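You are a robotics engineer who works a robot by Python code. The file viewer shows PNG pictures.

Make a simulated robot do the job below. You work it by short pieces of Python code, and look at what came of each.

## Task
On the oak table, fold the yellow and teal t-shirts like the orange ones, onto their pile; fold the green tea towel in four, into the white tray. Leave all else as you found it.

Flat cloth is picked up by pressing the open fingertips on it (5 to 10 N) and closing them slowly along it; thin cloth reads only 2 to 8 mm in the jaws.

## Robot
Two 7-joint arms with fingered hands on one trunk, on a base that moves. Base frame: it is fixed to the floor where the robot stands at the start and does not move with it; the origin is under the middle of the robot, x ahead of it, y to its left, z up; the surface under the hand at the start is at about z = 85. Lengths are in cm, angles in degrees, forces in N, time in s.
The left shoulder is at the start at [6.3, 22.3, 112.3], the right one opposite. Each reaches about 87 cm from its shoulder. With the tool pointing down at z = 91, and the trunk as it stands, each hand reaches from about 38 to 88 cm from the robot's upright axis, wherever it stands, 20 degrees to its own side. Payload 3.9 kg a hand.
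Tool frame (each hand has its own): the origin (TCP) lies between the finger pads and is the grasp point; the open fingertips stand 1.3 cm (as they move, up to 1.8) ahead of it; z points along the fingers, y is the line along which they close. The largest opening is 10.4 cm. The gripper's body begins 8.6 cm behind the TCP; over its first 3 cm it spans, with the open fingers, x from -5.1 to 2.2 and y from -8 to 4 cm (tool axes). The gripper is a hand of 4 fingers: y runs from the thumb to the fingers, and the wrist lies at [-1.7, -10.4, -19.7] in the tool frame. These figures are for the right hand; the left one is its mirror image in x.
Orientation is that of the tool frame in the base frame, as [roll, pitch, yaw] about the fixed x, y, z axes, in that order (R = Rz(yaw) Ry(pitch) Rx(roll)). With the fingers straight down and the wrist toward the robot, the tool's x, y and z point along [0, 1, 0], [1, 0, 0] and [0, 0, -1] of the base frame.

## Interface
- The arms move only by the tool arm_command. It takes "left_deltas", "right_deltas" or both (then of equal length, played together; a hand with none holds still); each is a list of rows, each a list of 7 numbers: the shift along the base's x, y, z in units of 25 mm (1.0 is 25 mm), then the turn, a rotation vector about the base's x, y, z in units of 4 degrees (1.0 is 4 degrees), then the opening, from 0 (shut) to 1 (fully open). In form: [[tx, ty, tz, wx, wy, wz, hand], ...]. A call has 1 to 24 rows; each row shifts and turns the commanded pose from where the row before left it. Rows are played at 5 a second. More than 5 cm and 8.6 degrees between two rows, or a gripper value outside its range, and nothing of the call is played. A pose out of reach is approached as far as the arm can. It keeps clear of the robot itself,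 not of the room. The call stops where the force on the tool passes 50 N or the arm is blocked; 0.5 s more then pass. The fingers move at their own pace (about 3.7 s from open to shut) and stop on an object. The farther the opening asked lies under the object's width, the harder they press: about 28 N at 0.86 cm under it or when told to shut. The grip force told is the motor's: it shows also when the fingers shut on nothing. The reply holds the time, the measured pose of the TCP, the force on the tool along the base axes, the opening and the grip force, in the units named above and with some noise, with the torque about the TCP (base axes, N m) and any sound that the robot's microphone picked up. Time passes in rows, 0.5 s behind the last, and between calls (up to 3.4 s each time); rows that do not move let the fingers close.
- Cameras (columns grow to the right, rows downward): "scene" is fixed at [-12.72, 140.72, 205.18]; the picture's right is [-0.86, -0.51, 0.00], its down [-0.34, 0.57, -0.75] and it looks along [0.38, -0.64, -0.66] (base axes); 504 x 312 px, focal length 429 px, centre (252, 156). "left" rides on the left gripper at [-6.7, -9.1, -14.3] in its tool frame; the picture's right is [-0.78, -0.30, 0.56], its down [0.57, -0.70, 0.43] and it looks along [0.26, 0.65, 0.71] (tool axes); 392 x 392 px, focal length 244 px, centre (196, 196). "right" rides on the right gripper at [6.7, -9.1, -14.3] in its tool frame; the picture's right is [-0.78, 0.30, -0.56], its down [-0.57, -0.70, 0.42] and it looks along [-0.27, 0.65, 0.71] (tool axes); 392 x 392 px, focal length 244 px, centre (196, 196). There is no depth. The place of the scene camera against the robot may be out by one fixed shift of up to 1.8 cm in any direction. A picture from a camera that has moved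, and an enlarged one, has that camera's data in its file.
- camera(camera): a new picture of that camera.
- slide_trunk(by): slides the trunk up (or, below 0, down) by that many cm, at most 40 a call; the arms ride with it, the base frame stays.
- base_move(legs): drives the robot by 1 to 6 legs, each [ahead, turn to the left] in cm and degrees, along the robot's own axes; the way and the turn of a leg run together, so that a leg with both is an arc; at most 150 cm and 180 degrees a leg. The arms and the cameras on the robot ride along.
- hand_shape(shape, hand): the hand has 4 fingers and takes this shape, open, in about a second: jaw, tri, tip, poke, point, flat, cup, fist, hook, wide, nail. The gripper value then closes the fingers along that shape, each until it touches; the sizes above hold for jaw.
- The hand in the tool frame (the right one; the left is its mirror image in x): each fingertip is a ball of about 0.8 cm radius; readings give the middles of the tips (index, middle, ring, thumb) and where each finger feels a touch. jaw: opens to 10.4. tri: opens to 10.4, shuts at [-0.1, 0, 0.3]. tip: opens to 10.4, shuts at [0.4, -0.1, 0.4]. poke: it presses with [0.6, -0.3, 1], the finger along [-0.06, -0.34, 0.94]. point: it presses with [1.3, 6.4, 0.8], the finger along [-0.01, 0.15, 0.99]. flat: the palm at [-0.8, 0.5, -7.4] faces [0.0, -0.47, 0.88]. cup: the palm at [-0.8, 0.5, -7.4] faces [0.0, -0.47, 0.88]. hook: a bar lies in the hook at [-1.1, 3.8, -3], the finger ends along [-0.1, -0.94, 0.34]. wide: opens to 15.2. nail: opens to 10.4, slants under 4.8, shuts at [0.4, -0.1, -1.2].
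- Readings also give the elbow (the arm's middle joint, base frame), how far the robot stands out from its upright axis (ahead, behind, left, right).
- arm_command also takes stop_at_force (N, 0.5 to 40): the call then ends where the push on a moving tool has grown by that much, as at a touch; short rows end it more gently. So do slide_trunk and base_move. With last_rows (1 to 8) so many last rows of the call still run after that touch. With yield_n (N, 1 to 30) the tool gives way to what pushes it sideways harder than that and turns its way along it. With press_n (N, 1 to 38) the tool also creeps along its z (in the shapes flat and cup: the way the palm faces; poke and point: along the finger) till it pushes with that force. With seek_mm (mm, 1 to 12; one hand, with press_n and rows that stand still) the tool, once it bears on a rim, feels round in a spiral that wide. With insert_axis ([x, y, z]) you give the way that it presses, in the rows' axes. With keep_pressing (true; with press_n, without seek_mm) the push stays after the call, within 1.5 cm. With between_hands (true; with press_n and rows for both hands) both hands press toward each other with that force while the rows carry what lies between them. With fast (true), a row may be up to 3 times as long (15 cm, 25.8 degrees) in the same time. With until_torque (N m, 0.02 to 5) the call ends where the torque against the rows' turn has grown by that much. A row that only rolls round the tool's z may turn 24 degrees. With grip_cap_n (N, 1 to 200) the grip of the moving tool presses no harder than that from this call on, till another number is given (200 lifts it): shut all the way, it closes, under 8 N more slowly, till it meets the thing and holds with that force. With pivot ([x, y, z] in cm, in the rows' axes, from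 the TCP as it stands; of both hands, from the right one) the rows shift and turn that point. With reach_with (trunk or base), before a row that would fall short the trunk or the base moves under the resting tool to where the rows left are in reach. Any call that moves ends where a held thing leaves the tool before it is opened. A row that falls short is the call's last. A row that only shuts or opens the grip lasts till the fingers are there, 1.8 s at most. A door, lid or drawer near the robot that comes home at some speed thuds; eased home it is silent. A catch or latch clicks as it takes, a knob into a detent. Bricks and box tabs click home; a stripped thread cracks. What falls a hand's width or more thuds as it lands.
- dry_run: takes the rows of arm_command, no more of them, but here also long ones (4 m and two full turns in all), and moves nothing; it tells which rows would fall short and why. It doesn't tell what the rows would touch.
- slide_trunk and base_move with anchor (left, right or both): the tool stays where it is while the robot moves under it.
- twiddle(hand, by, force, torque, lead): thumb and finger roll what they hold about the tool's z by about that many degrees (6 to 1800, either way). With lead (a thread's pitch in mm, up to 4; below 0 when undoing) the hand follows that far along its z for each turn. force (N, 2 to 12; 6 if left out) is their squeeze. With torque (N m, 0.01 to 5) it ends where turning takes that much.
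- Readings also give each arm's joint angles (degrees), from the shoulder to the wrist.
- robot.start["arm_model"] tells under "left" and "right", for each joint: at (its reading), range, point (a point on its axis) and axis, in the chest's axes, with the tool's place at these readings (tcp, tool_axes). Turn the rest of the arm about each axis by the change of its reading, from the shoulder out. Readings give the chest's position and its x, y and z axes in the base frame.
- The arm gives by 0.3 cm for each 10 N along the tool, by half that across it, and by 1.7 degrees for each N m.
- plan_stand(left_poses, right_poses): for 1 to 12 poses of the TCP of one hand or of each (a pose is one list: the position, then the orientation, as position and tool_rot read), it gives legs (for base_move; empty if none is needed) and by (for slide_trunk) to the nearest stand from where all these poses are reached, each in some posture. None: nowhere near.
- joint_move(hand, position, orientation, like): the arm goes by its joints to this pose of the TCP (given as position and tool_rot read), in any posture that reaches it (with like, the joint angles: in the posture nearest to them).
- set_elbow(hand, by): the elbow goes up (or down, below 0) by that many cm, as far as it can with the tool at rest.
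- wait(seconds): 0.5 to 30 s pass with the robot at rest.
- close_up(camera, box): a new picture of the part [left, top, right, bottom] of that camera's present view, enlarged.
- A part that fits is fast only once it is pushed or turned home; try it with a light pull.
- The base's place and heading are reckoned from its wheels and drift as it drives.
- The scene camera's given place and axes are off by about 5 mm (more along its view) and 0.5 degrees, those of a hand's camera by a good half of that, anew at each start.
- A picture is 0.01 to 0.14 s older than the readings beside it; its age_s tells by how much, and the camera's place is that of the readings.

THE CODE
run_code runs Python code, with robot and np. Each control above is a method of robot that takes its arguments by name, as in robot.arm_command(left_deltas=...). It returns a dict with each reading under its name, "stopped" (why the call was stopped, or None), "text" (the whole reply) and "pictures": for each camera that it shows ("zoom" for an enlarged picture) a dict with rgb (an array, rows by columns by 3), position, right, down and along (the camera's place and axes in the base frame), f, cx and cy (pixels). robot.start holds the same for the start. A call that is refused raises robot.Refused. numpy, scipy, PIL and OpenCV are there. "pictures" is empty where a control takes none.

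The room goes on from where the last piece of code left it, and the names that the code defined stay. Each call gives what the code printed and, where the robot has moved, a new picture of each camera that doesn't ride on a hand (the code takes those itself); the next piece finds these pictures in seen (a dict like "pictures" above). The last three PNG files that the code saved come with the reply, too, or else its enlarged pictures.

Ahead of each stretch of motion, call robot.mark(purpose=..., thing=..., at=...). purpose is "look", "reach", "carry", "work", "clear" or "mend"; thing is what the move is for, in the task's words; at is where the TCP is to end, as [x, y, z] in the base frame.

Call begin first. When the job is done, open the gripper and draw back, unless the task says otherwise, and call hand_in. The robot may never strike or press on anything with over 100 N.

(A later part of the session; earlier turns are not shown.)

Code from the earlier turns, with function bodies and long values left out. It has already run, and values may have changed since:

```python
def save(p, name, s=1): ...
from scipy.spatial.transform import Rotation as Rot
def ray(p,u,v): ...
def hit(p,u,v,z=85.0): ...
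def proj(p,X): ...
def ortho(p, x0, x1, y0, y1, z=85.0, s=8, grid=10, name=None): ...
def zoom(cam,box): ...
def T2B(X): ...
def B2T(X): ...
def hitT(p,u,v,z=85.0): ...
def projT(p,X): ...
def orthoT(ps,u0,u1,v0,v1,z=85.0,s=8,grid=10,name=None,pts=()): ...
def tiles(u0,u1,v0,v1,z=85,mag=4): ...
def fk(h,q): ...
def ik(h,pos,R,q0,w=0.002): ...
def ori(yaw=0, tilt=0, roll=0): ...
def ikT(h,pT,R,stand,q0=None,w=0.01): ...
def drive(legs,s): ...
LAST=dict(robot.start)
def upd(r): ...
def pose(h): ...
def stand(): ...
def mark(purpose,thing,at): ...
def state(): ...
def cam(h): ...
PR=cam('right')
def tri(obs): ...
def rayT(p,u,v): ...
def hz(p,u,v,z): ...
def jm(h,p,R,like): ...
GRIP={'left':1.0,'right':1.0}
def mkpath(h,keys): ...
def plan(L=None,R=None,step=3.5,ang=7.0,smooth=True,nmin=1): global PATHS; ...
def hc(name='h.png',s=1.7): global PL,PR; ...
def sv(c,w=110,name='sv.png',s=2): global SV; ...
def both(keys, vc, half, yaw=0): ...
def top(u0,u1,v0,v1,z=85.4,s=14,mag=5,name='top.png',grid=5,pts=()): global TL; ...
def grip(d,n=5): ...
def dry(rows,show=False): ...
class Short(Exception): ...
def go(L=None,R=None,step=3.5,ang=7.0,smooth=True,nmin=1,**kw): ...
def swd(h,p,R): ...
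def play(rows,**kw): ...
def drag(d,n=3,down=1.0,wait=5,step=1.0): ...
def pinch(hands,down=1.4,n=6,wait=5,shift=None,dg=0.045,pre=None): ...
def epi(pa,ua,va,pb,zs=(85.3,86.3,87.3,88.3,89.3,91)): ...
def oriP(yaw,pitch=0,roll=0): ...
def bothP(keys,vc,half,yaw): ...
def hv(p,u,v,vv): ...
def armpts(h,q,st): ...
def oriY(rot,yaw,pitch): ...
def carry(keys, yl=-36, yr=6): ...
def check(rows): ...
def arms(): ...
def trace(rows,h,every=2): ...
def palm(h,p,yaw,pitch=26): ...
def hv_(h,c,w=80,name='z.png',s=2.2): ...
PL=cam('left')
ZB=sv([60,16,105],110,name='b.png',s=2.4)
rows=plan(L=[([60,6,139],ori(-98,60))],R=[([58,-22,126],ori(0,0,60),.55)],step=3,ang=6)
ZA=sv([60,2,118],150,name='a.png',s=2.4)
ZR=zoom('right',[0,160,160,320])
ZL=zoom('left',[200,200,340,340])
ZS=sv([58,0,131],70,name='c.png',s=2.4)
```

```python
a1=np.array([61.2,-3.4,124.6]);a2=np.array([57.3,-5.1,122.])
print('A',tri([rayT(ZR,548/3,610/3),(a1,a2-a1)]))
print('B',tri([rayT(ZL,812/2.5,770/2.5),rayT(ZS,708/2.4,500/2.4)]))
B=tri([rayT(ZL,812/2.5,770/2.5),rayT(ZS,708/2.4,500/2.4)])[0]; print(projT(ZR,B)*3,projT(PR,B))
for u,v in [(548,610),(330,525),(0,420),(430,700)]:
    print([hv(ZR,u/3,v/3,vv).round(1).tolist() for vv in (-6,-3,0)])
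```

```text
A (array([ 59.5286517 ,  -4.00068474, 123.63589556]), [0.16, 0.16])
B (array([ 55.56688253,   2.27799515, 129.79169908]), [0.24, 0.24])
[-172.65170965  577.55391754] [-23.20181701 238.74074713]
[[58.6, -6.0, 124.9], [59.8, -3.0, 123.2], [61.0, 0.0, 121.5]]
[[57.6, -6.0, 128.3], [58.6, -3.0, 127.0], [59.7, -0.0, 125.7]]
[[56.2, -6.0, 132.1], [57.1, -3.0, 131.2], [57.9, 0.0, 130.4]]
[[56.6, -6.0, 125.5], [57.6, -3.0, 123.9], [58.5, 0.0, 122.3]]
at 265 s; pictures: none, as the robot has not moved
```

```python
mark('reach','teal t-shirt',[59.2,-2.2,124.3])
go(R=[([59.2,-9,126.2],ori(0,0,66),.42)],step=2.5)
ZR2=zoom('right',[80,170,220,310]); save(ZR2,'a.png',2.5); state()
print([ (projT(ZR2,p)*2.5).round(0) for p in ([59.5,-4,123.6],[59.2,-2.2,124.3])])
```

```text
left [ 60.    6.  139.1] z [-0.11 -0.86 -0.5 ] y [-0.07 -0.49  0.87] F [ 0.3  0.2 -0.8] w 0.38 g 28.1 q [  56.   37.   12.   61.  128. -104.  -52.] el [ 32.  21. 128.]
right [ 59.2  -9.  126.1] z [ 0.    0.91 -0.41] y [ 1. -0. -0.] F [ 0.2 -0.3  0.4] w 4.41 g 0.2 q [ 56.  59. -63. 118.  28. -25. 126.] el [ 30. -57. 130.]
stand [  0.4 -15.9   1.5 135.6] stopped None t 267.8
[array([589., 632.]), array([448., 624.])]
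at 268 s; pictures: scene, a.png
```

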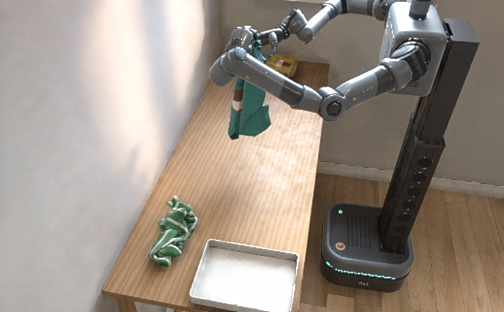

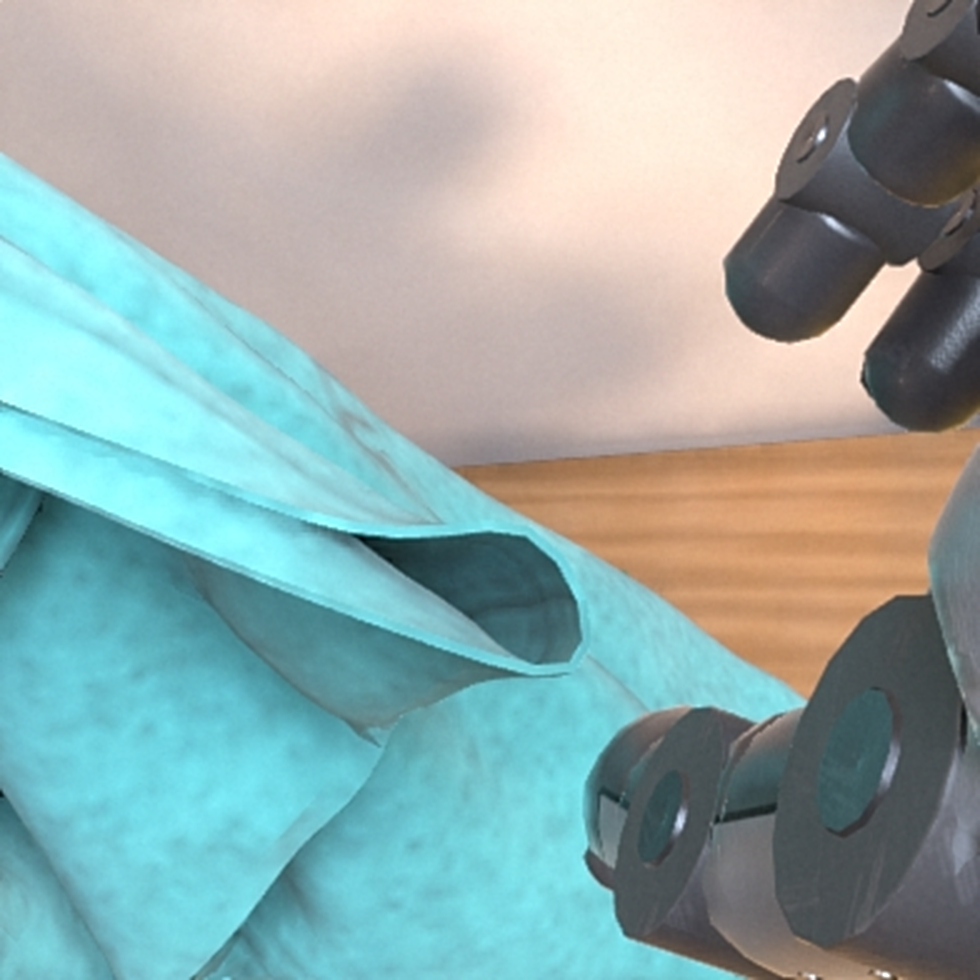

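```python
print(tri([rayT(ZR,548/3,610/3),rayT(ZR2,583/2.5,620/2.5)]))
go(R=[([59.5,-2.2,124.5],ori(0,0,66),.42)],step=1.5)
def shut(hands):
    N=max(int(np.ceil(GRIP[h]/.06)) for h in hands)
    play({h:np.array([[0,0,0,0,0,0,GRIP[h]*(1-(i+1)/N)] for i in range(N)]+[[0]*7]*3,float) for h in hands}); state()
shut(['right']); hc('a.png',2); sv([59,0,128],70,name='b.png');
```

```text
(array([ 59.398633  ,  -4.16927921, 123.90612856]), [0.08, 0.08])
left [ 60.    6.  139.1] z [-0.12 -0.86 -0.5 ] y [-0.07 -0.49  0.87] F [ 0.3  0.1 -0.6] w 0.38 g 28.5 q [  56.   37.   12.   61.  128. -104.  -52.] el [ 32.  21. 128.]
right [ 59.5  -2.2 124.5] z [ 0.    0.91 -0.41] y [ 1. -0. -0.] F [ 0.  -0.2  0.6] w 0.7 g 28.1 q [ 57.  45. -64. 111.  21. -31. 128.] el [ 33. -52. 127.]
stand [  0.4 -15.9   1.5 135.6] stopped None t 272.6
at 273 s; pictures: scene, a.png, b.png
```

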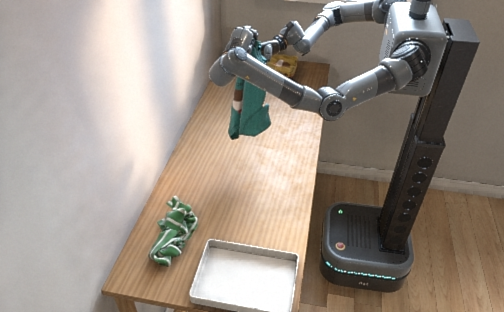

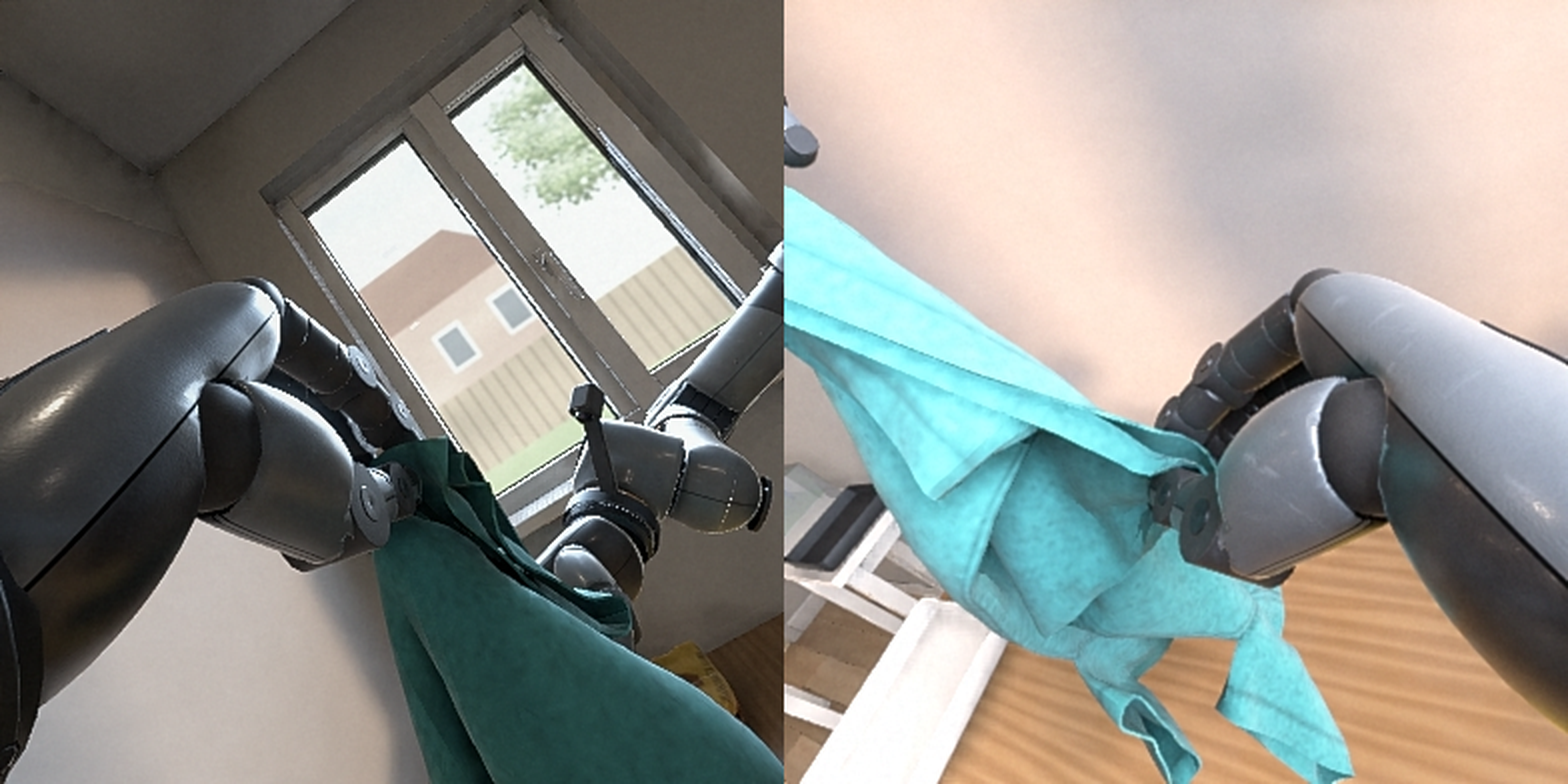

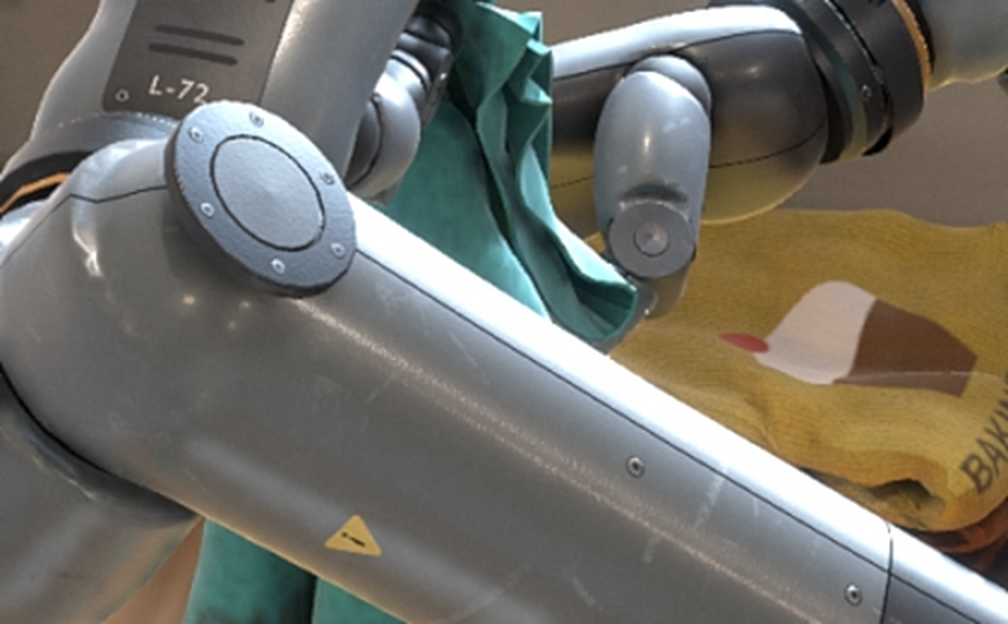

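```python
mark('work','teal t-shirt',[60,-12,143])
rows=plan(L=[([60,8,138],ori(-98,60)),([60,3,134],ori(-90,58))],R=[([59.8,-5,131],oriP(0,12,55)),([60,-10,141],oriP(0,35,38))],step=2.5); check(rows)
if dry(rows): play(rows)
grip({'left':.45},1)
mark('reach','teal t-shirt',[54,12,118])
rows=plan(L=[([60,9,135],ori(-85,55),.45),([56,16,128],oriP(-35,20,-40),.45),([54,14,118],oriP(0,10,-60),.45)],R=[([60,-11,142],oriP(0,35,38)),([60,-12,143],None),([60,-12,143],None)],step=3); check(rows)
if dry(rows): play(rows)
state(); hc('c.png',2); ZA=sv([60,-8,115],150,name='a.png',s=2.4)
```

```text
left {'elv': 20.0, 'elz': 122.0, 'w5v': 26.0, 'w5z': 140.0, 'wv': 25.0, 'wz': 136.0} [ 45.  35.  11.  76. 124. -93. -53.] 0.0
right {'elv': -56.0, 'elz': 127.0, 'w5v': -23.0, 'w5z': 126.0, 'wv': -23.0, 'wz': 131.0} [ 78.  63. -65. 124.  21. -50. 110.] 0.0
left {'elv': 21.0, 'elz': 117.0, 'w5v': 26.0, 'w5z': 129.0, 'wv': 25.0, 'wz': 124.0} [ -3.  49.  14. 112. 102. -56.  17.] 0.0
right {'elv': -57.0, 'elz': 140.0, 'w5v': -25.0, 'w5z': 141.0, 'wv': -25.0, 'wz': 147.0} [ 79.  67. -63. 125.  25. -48. 109.] 0.0
left [ 54.   13.9 118. ] z [ 0.08 -0.87 -0.49] y [ 0.99 -0.    0.17] F [0.4 0.4 0.2] w 4.52 g 0.2 q [ -3.  51.  14. 113. 103. -54.  17.] el [  8.  30. 118.]
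right [ 60. -12. 143.] z [ 0.45  0.62 -0.64] y [0.82 0.   0.57] F [ 0.1 -0.3 -0.2] w 0.38 g 28.2 q [ 79.  68. -63. 126.  26. -48. 108.] el [ 31. -57. 141.]
stand [  0.4 -15.9   1.5 135.7] stopped None t 279.9
at 281 s; pictures: scene, c.png, a.png
```

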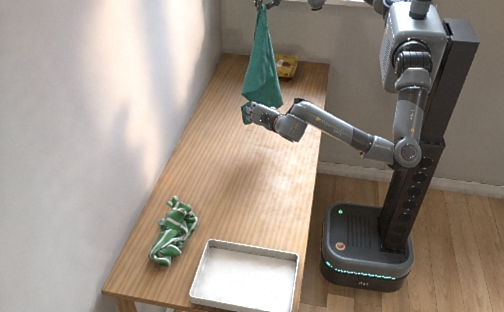

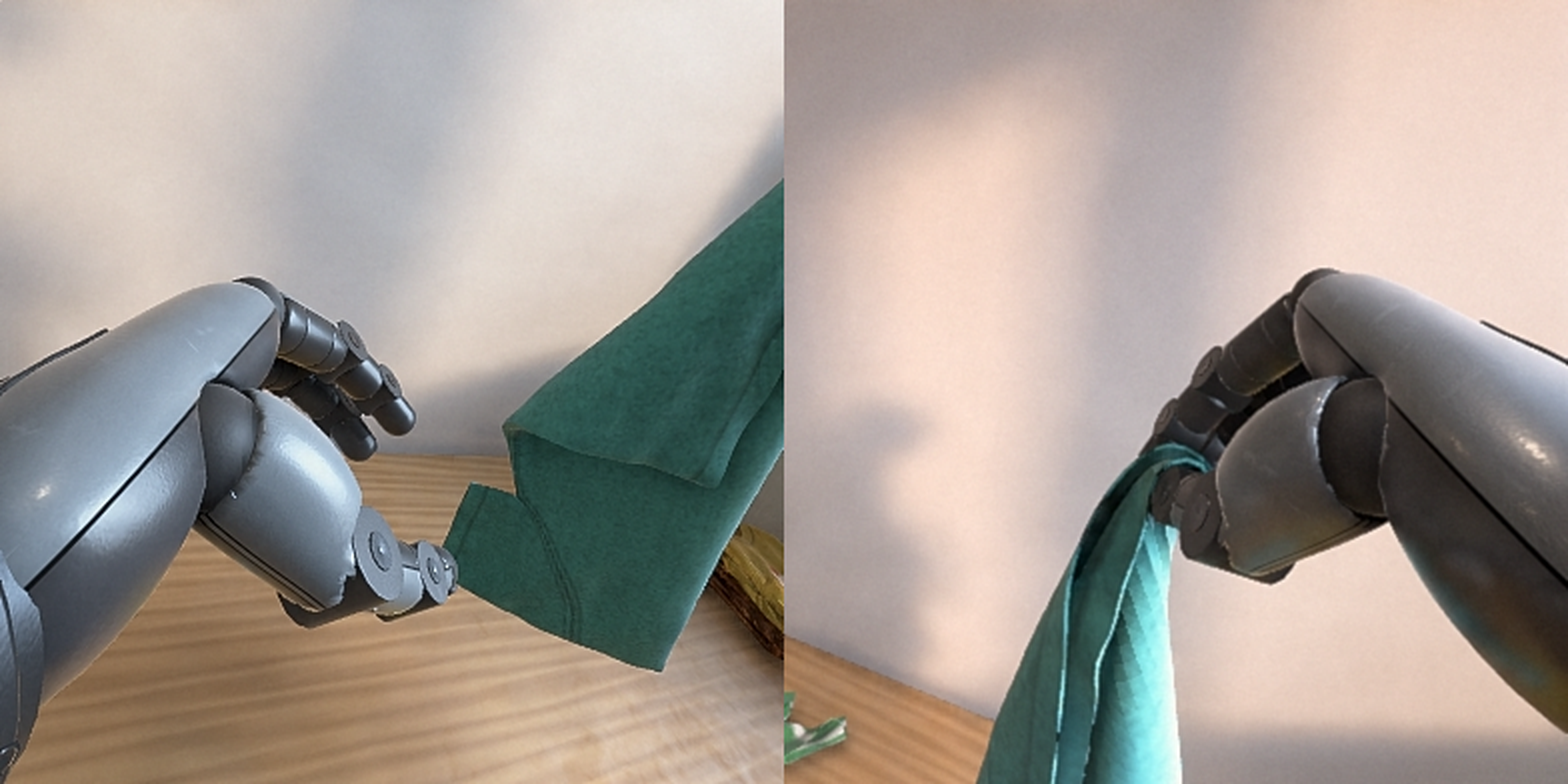

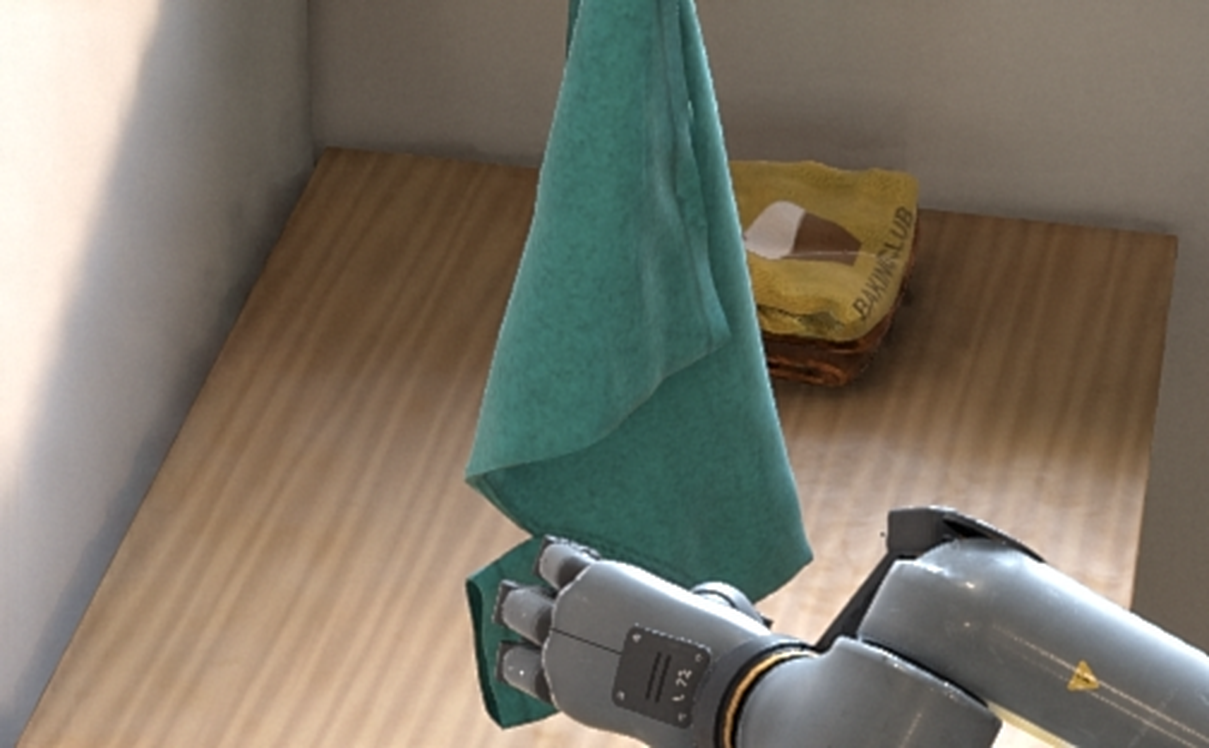

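```python
ZL=zoom('left',[232,120,392,280]); save(ZL,'a.png',2.6)
ZS=sv([59,-8,112],70,name='b.png',s=2.4)
print('B',tri([rayT(PL,717/2,487/2),rayT(ZA,728/2.4,342/2.4)]))
print('fold',tri([rayT(PL,504/2,428/2),rayT(ZA,467/2.4,478/2.4)]))
print('collar?',tri([rayT(PL,662/2,670/2),rayT(ZA,812/2.4,560/2.4)]))
print('sleeve',tri([rayT(PL,470/2,484/2),rayT(ZA,468/2.4,578/2.4)]))
```

```text
B (array([ 53.84344161,  -7.19374356, 117.99826932]), [0.02, 0.02])
fold (array([ 65.7293261 ,  -2.41874348, 112.22326392]), [0.34, 0.34])
collar? (array([ 49.26334269,  -7.11333007, 106.54181689]), [0.45, 0.45])
sleeve (array([ 65.86895847,  -2.48141239, 106.21400896]), [0.31, 0.31])
at 281 s; pictures: a.png, b.png
```

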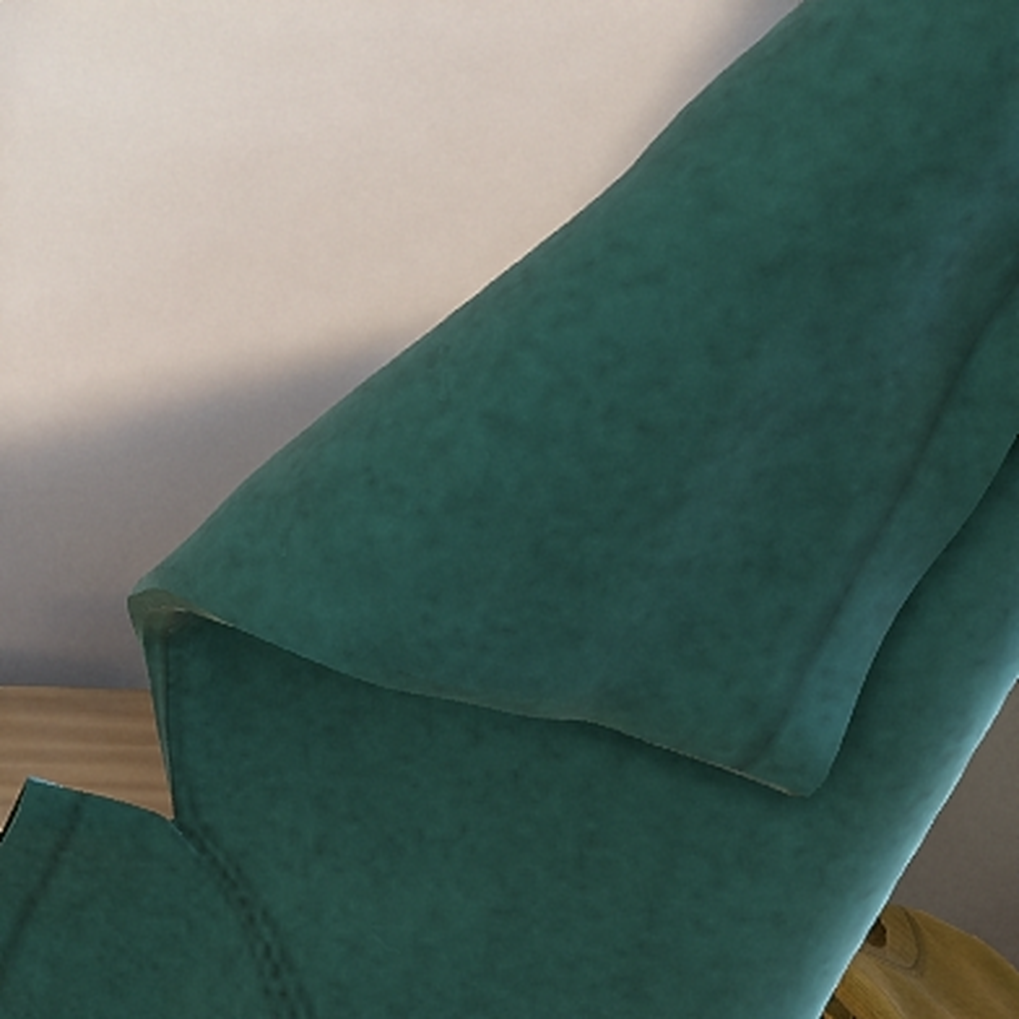

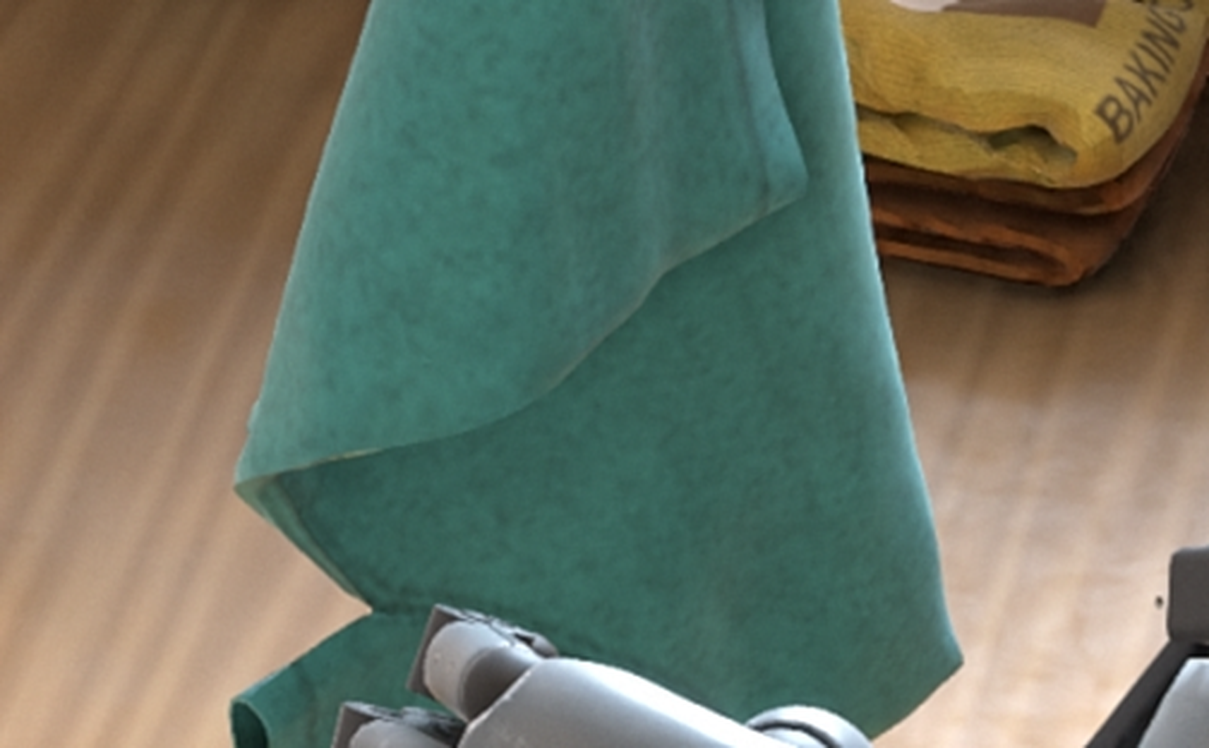

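```python
def frame(z,y):
    z=np.array(z,float);z/=np.linalg.norm(z);y=np.array(y,float);y-=z*(y@z);y/=np.linalg.norm(y)
    return np.c_[np.cross(y,z),y,z]
RZ=lambda a: Rot.from_euler('z',a,degrees=True).as_matrix()
mark('reach','teal t-shirt',[58,3,121])
RB=frame([.88,-.32,-.33],[.34,.94,0])
rows=plan(L=[([56,11,119],frame([.5,-.7,-.42],[.8,.6,0]),.4),([58,4,121],RB,.4)],R=[([65,-10,143],RZ(-17)@oriP(0,35,38)),([70,-8,143],RZ(-35)@oriP(0,35,38))],step=2.5,ang=6); check(rows)
if dry(rows): play(rows)
state(); arms(); hc('c.png',2); ZA=sv([68,-4,115],110,name='a.png',s=2.4)
```

```text
left {'elv': 4.0, 'elz': 107.0, 'w5v': -4.0, 'w5z': 123.0, 'wv': 1.0, 'wz': 124.0} [ -3.  -4. -20. 124. -44. -58. 111.] 0.0
right {'elv': -57.0, 'elz': 141.0, 'w5v': -25.0, 'w5z': 143.0, 'wv': -25.0, 'wz': 149.0} [ 93.  36. -73.  95.  18. -85. 119.] 0.0
left [ 58.1   4.  120.9] z [ 0.89 -0.32 -0.33] y [0.34 0.94 0.  ] F [ 0.3 -0.  -0.2] w 4.15 g 0.1 q [  0.  11. -25. 125. -41. -65. 124.] el [ 10.  11. 107.]
right [ 70.  -8. 143.] z [ 0.72  0.24 -0.65] y [ 0.67 -0.47  0.57] F [ 0.1 -0.8 -0.4] w 0.38 g 28.3 q [ 93.  36. -73.  95.  18. -85. 119.] el [ 38. -42. 142.]
stand [  0.4 -15.9   1.5 135.6] stopped None t 285.0
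left {'el': [9.0, 11.0, 107.0], 'w5': [37.0, -4.0, 122.0], 'w': [36.0, 1.0, 126.0]}
right {'el': [38.0, -42.0, 142.0], 'w5': [47.0, -9.0, 143.0], 'w': [48.0, -9.0, 149.0]}
at 286 s; pictures: scene, c.png, a.png
```

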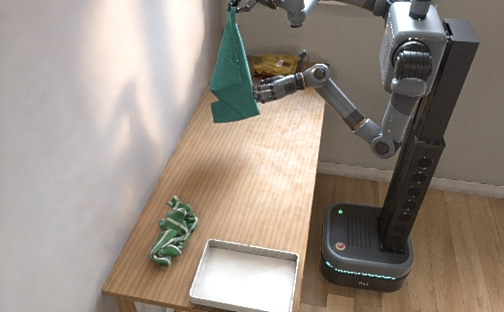

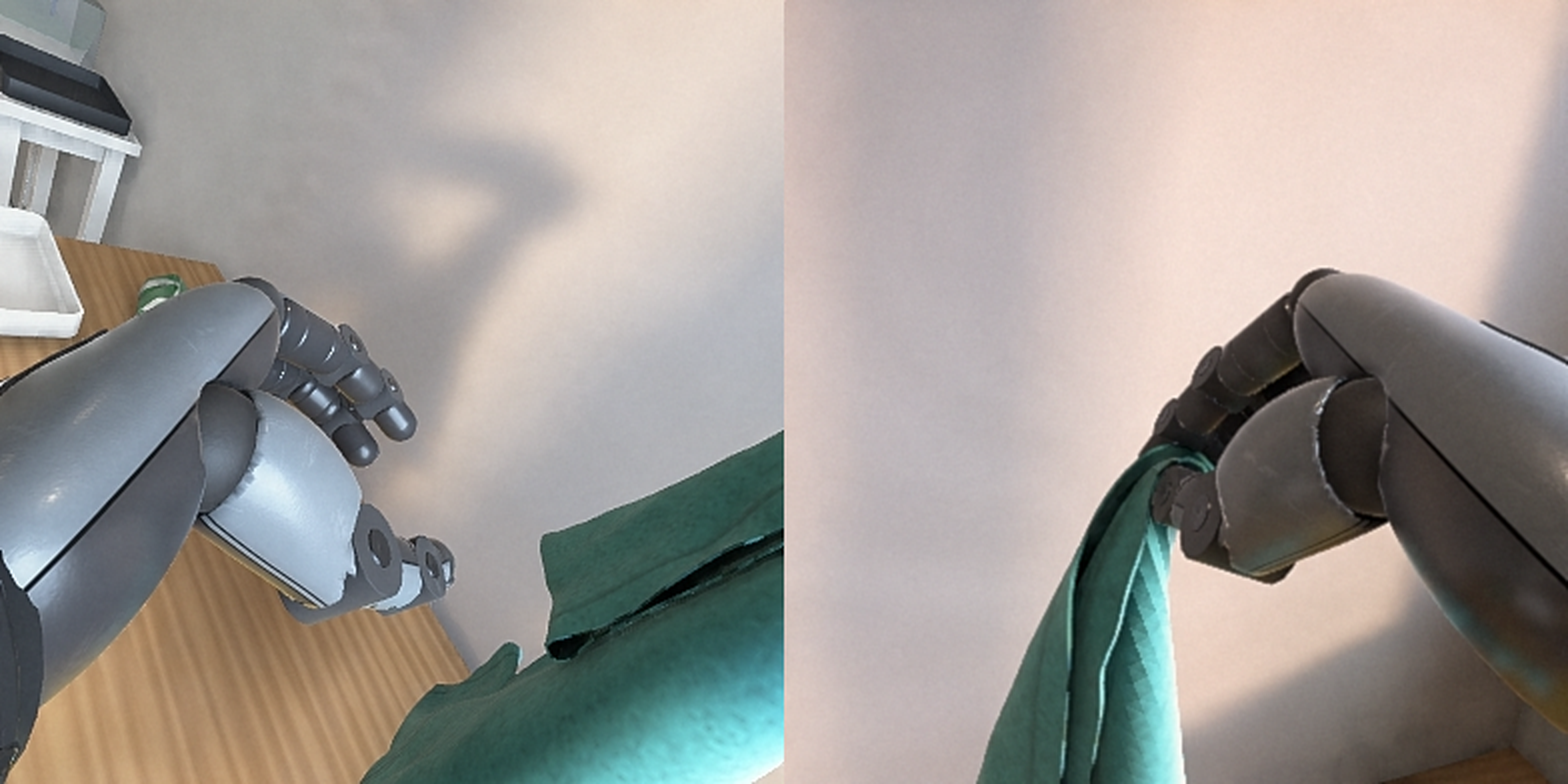

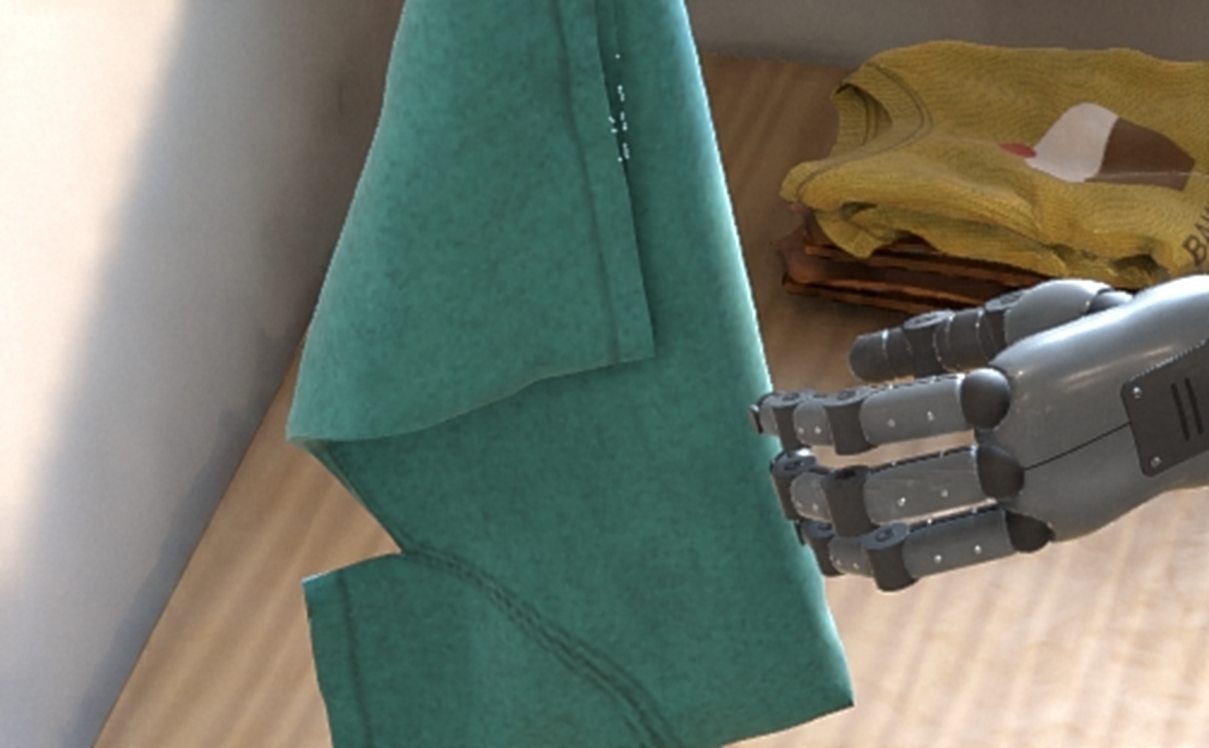

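```python
ZL=zoom('left',[240,230,392,382]); save(ZL,'a.png',2.6)
print('B',tri([rayT(PL,553/2,652/2),rayT(ZA,652/2.4,355/2.4)]))
print('fold',tri([rayT(PL,541/2,538/2),rayT(ZA,288/2.4,437/2.4)]))
print('sleeve',tri([rayT(PL,513/2,644/2),rayT(ZA,304/2.4,579/2.4)]))
print('edge',hv(ZA,854/2.4,705/2.4,-4),hv(ZA,760/2.4,350/2.4,-5))
```

```text
B (array([ 66.39571478,  -4.18318693, 116.25067349]), [0.34, 0.34])
fold (array([ 78.52870086,   0.18540662, 113.45972195]), [0.22, 0.22])
sleeve (array([ 80.00795016,  -4.61032346, 104.31515159]), [0.08, 0.08])
edge [ 58.75468337  -4.         101.79064061] [ 62.50555515  -5.         116.0582257 ]
at 287 s; pictures: a.png
```

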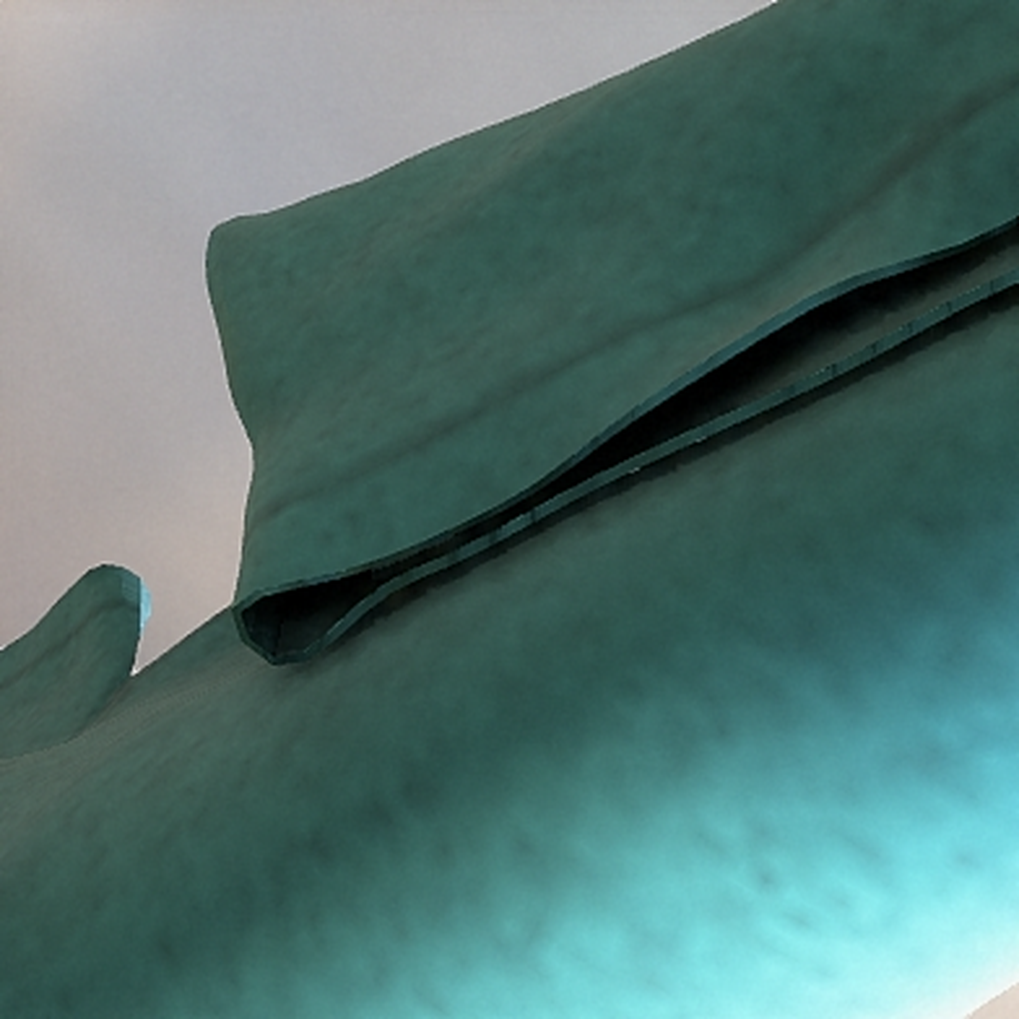

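```python
RB=frame([.94,.03,-.33],[-.03,1,0])
mark('reach','teal t-shirt',[64,-5,117.8])
rows=plan(L=[([63.3,.5,118.2],RB,.4),([63.9,-2,117.9],RB,.4),([64.0,-5.2,117.8],RB,.4)],step=1.6); check(rows)
if dry(rows): play(rows)
state(); hc('c.png',2); ZA=sv([67,-6,116],60,name='a.png',s=2.4); ZL=zoom('left',[150,180,310,340]); save(ZL,'b.png',2.4)
```

```text
left {'elv': 1.0, 'elz': 107.0, 'w5v': -19.0, 'w5z': 117.0, 'wv': -16.0, 'wz': 123.0} [ 20.  -7. -31.  89. -66. -84. 148.] 0.0
left [ 63.9  -5.3 117.8] z [ 0.94  0.03 -0.33] y [-0.03  1.   -0.  ] F [ 0.5  0.4 -0.4] w 4.15 g 0.0 q [ 25.   3. -40.  90. -56. -92. 152.] el [ 22.   5. 110.]
right [ 70.  -8. 143.] z [ 0.72  0.24 -0.65] y [ 0.67 -0.47  0.57] F [-0.  -0.6  0. ] w 0.38 g 28.2 q [ 93.  36. -73.  95.  18. -85. 119.] el [ 39. -42. 142.]
stand [  0.4 -15.9   1.5 135.7] stopped None t 289.2
at 291 s; pictures: scene, c.png, a.png, b.png
```

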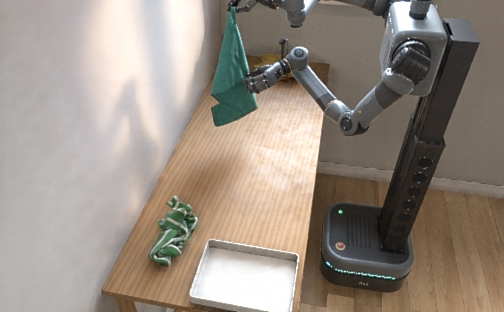

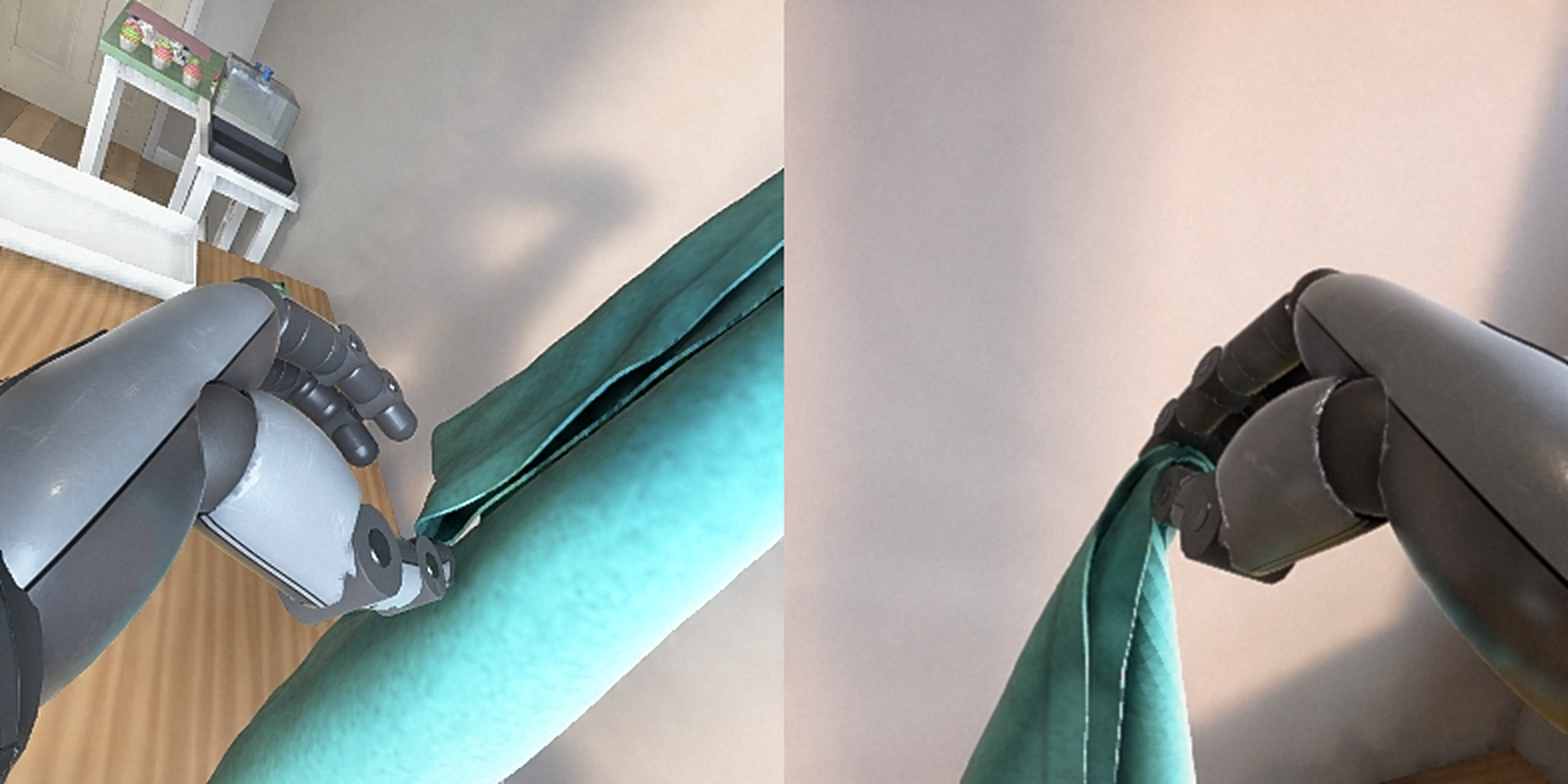

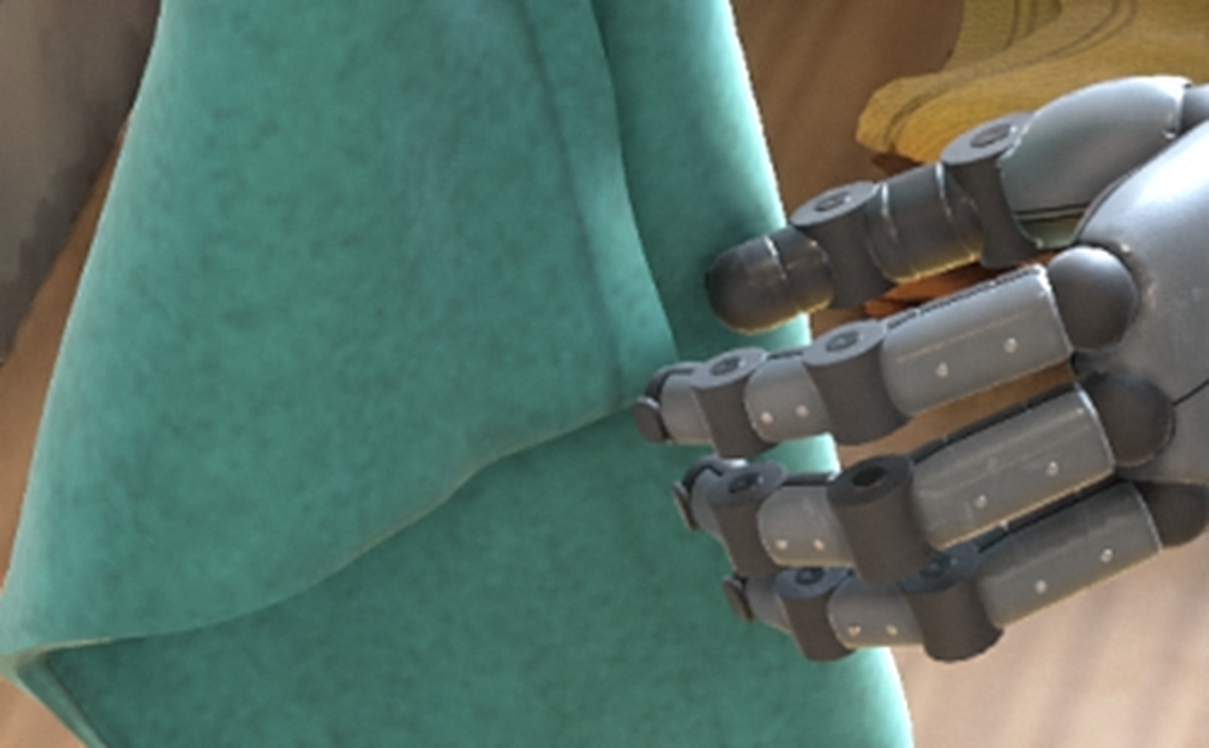

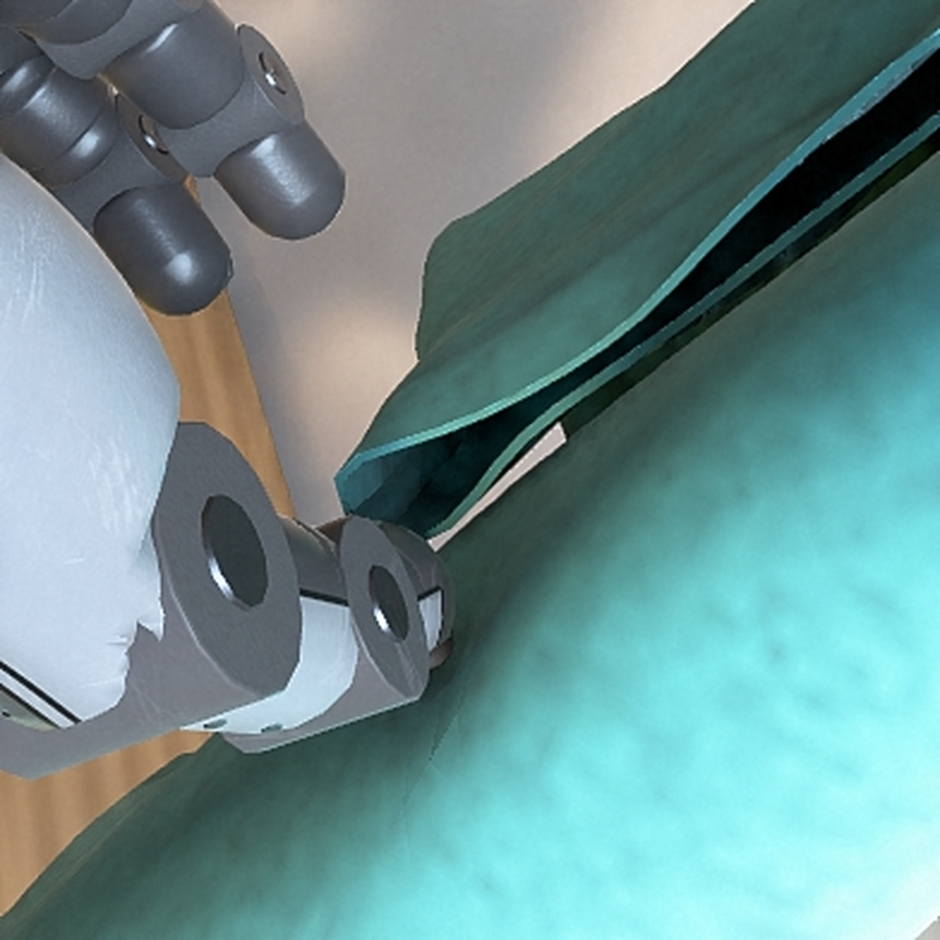

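```python
state()
hc('hc.png',2)
sv((66,-6,117),40,'sv.png',3) if False else None
```

```text
left [ 63.9  -5.3 117.8] z [ 0.94  0.03 -0.33] y [-0.03  1.   -0.  ] F [ 0.5  0.4 -0.4] w 4.15 g 0.0 q [ 25.   3. -40.  90. -56. -92. 152.] el [ 22.   5. 110.]
right [ 70.  -8. 143.] z [ 0.72  0.24 -0.65] y [ 0.67 -0.47  0.57] F [-0.  -0.6  0. ] w 0.38 g 28.2 q [ 93.  36. -73.  95.  18. -85. 119.] el [ 39. -42. 142.]
stand [  0.4 -15.9   1.5 135.7] stopped None t 289.2
at 292 s; pictures: hc.png
```

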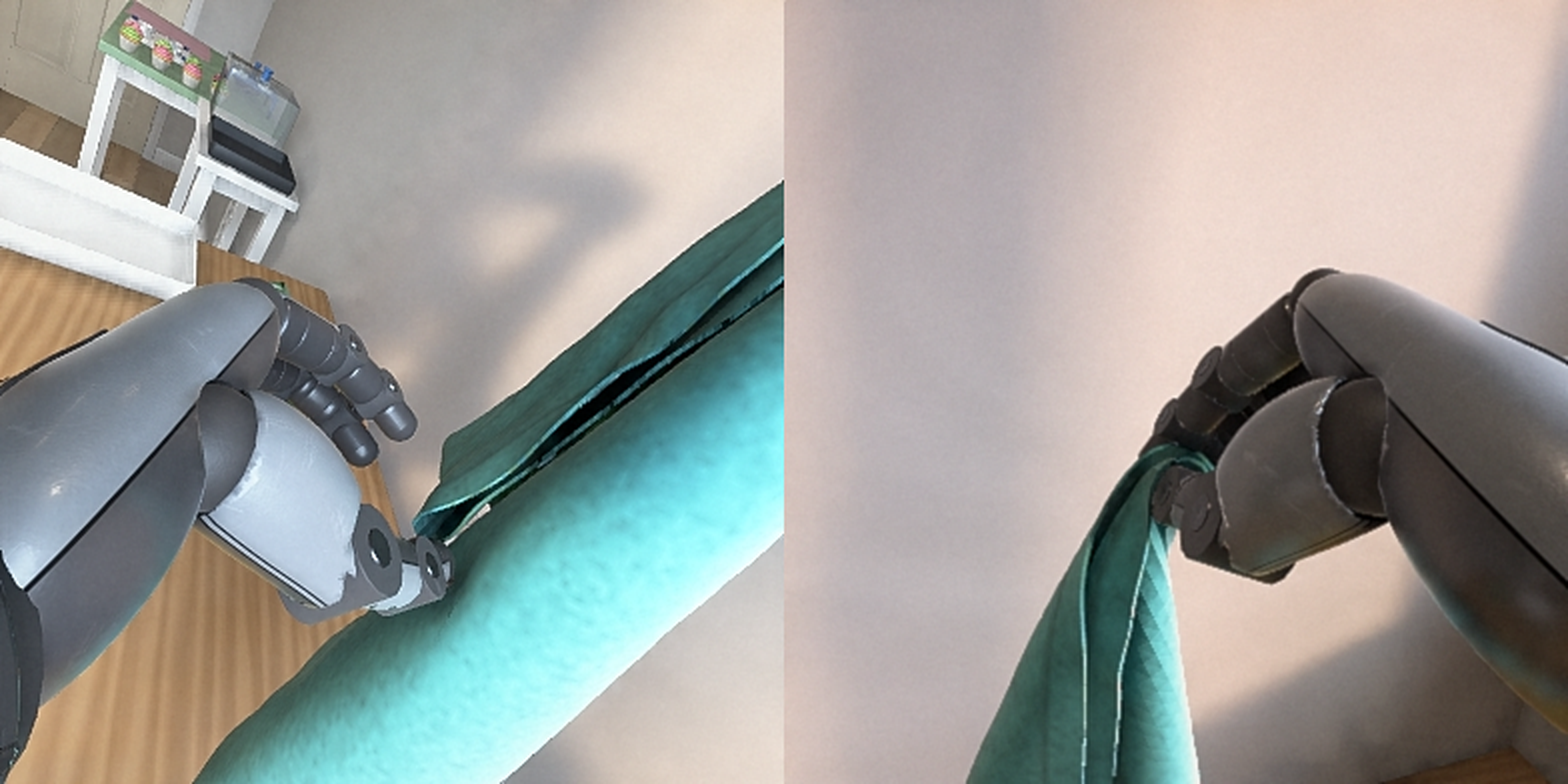

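```python
c=projT(seen['scene'] if 'scene' in seen else robot.camera(camera='scene')['pictures']['scene'], np.array([66,-6,117.]))
print(c)
sv(c,110,'sv.png',2)
hv_('left',(228,255),100,'z.png',2.2)
print(LAST['left'] if 'left' in LAST else LAST.keys())
```

```text
[245.89654315  78.46279993]
Traceback (most recent call last):
  File "code87", line 3, in <module>
    sv(c,110,'sv.png',2)
    ~~^^^^^^^^^^^^^^^^^^
  File "code11", line 66, in sv
    uv=projT(S0,np.array(c,float)-SOFF); hh=w*312/504
                ~~~~~~~~~~~~~~~~~^~~~~
ValueError: operands could not be broadcast together with shapes (2,) (3,)
at 292 s; pictures: none, as the robot has not moved
```

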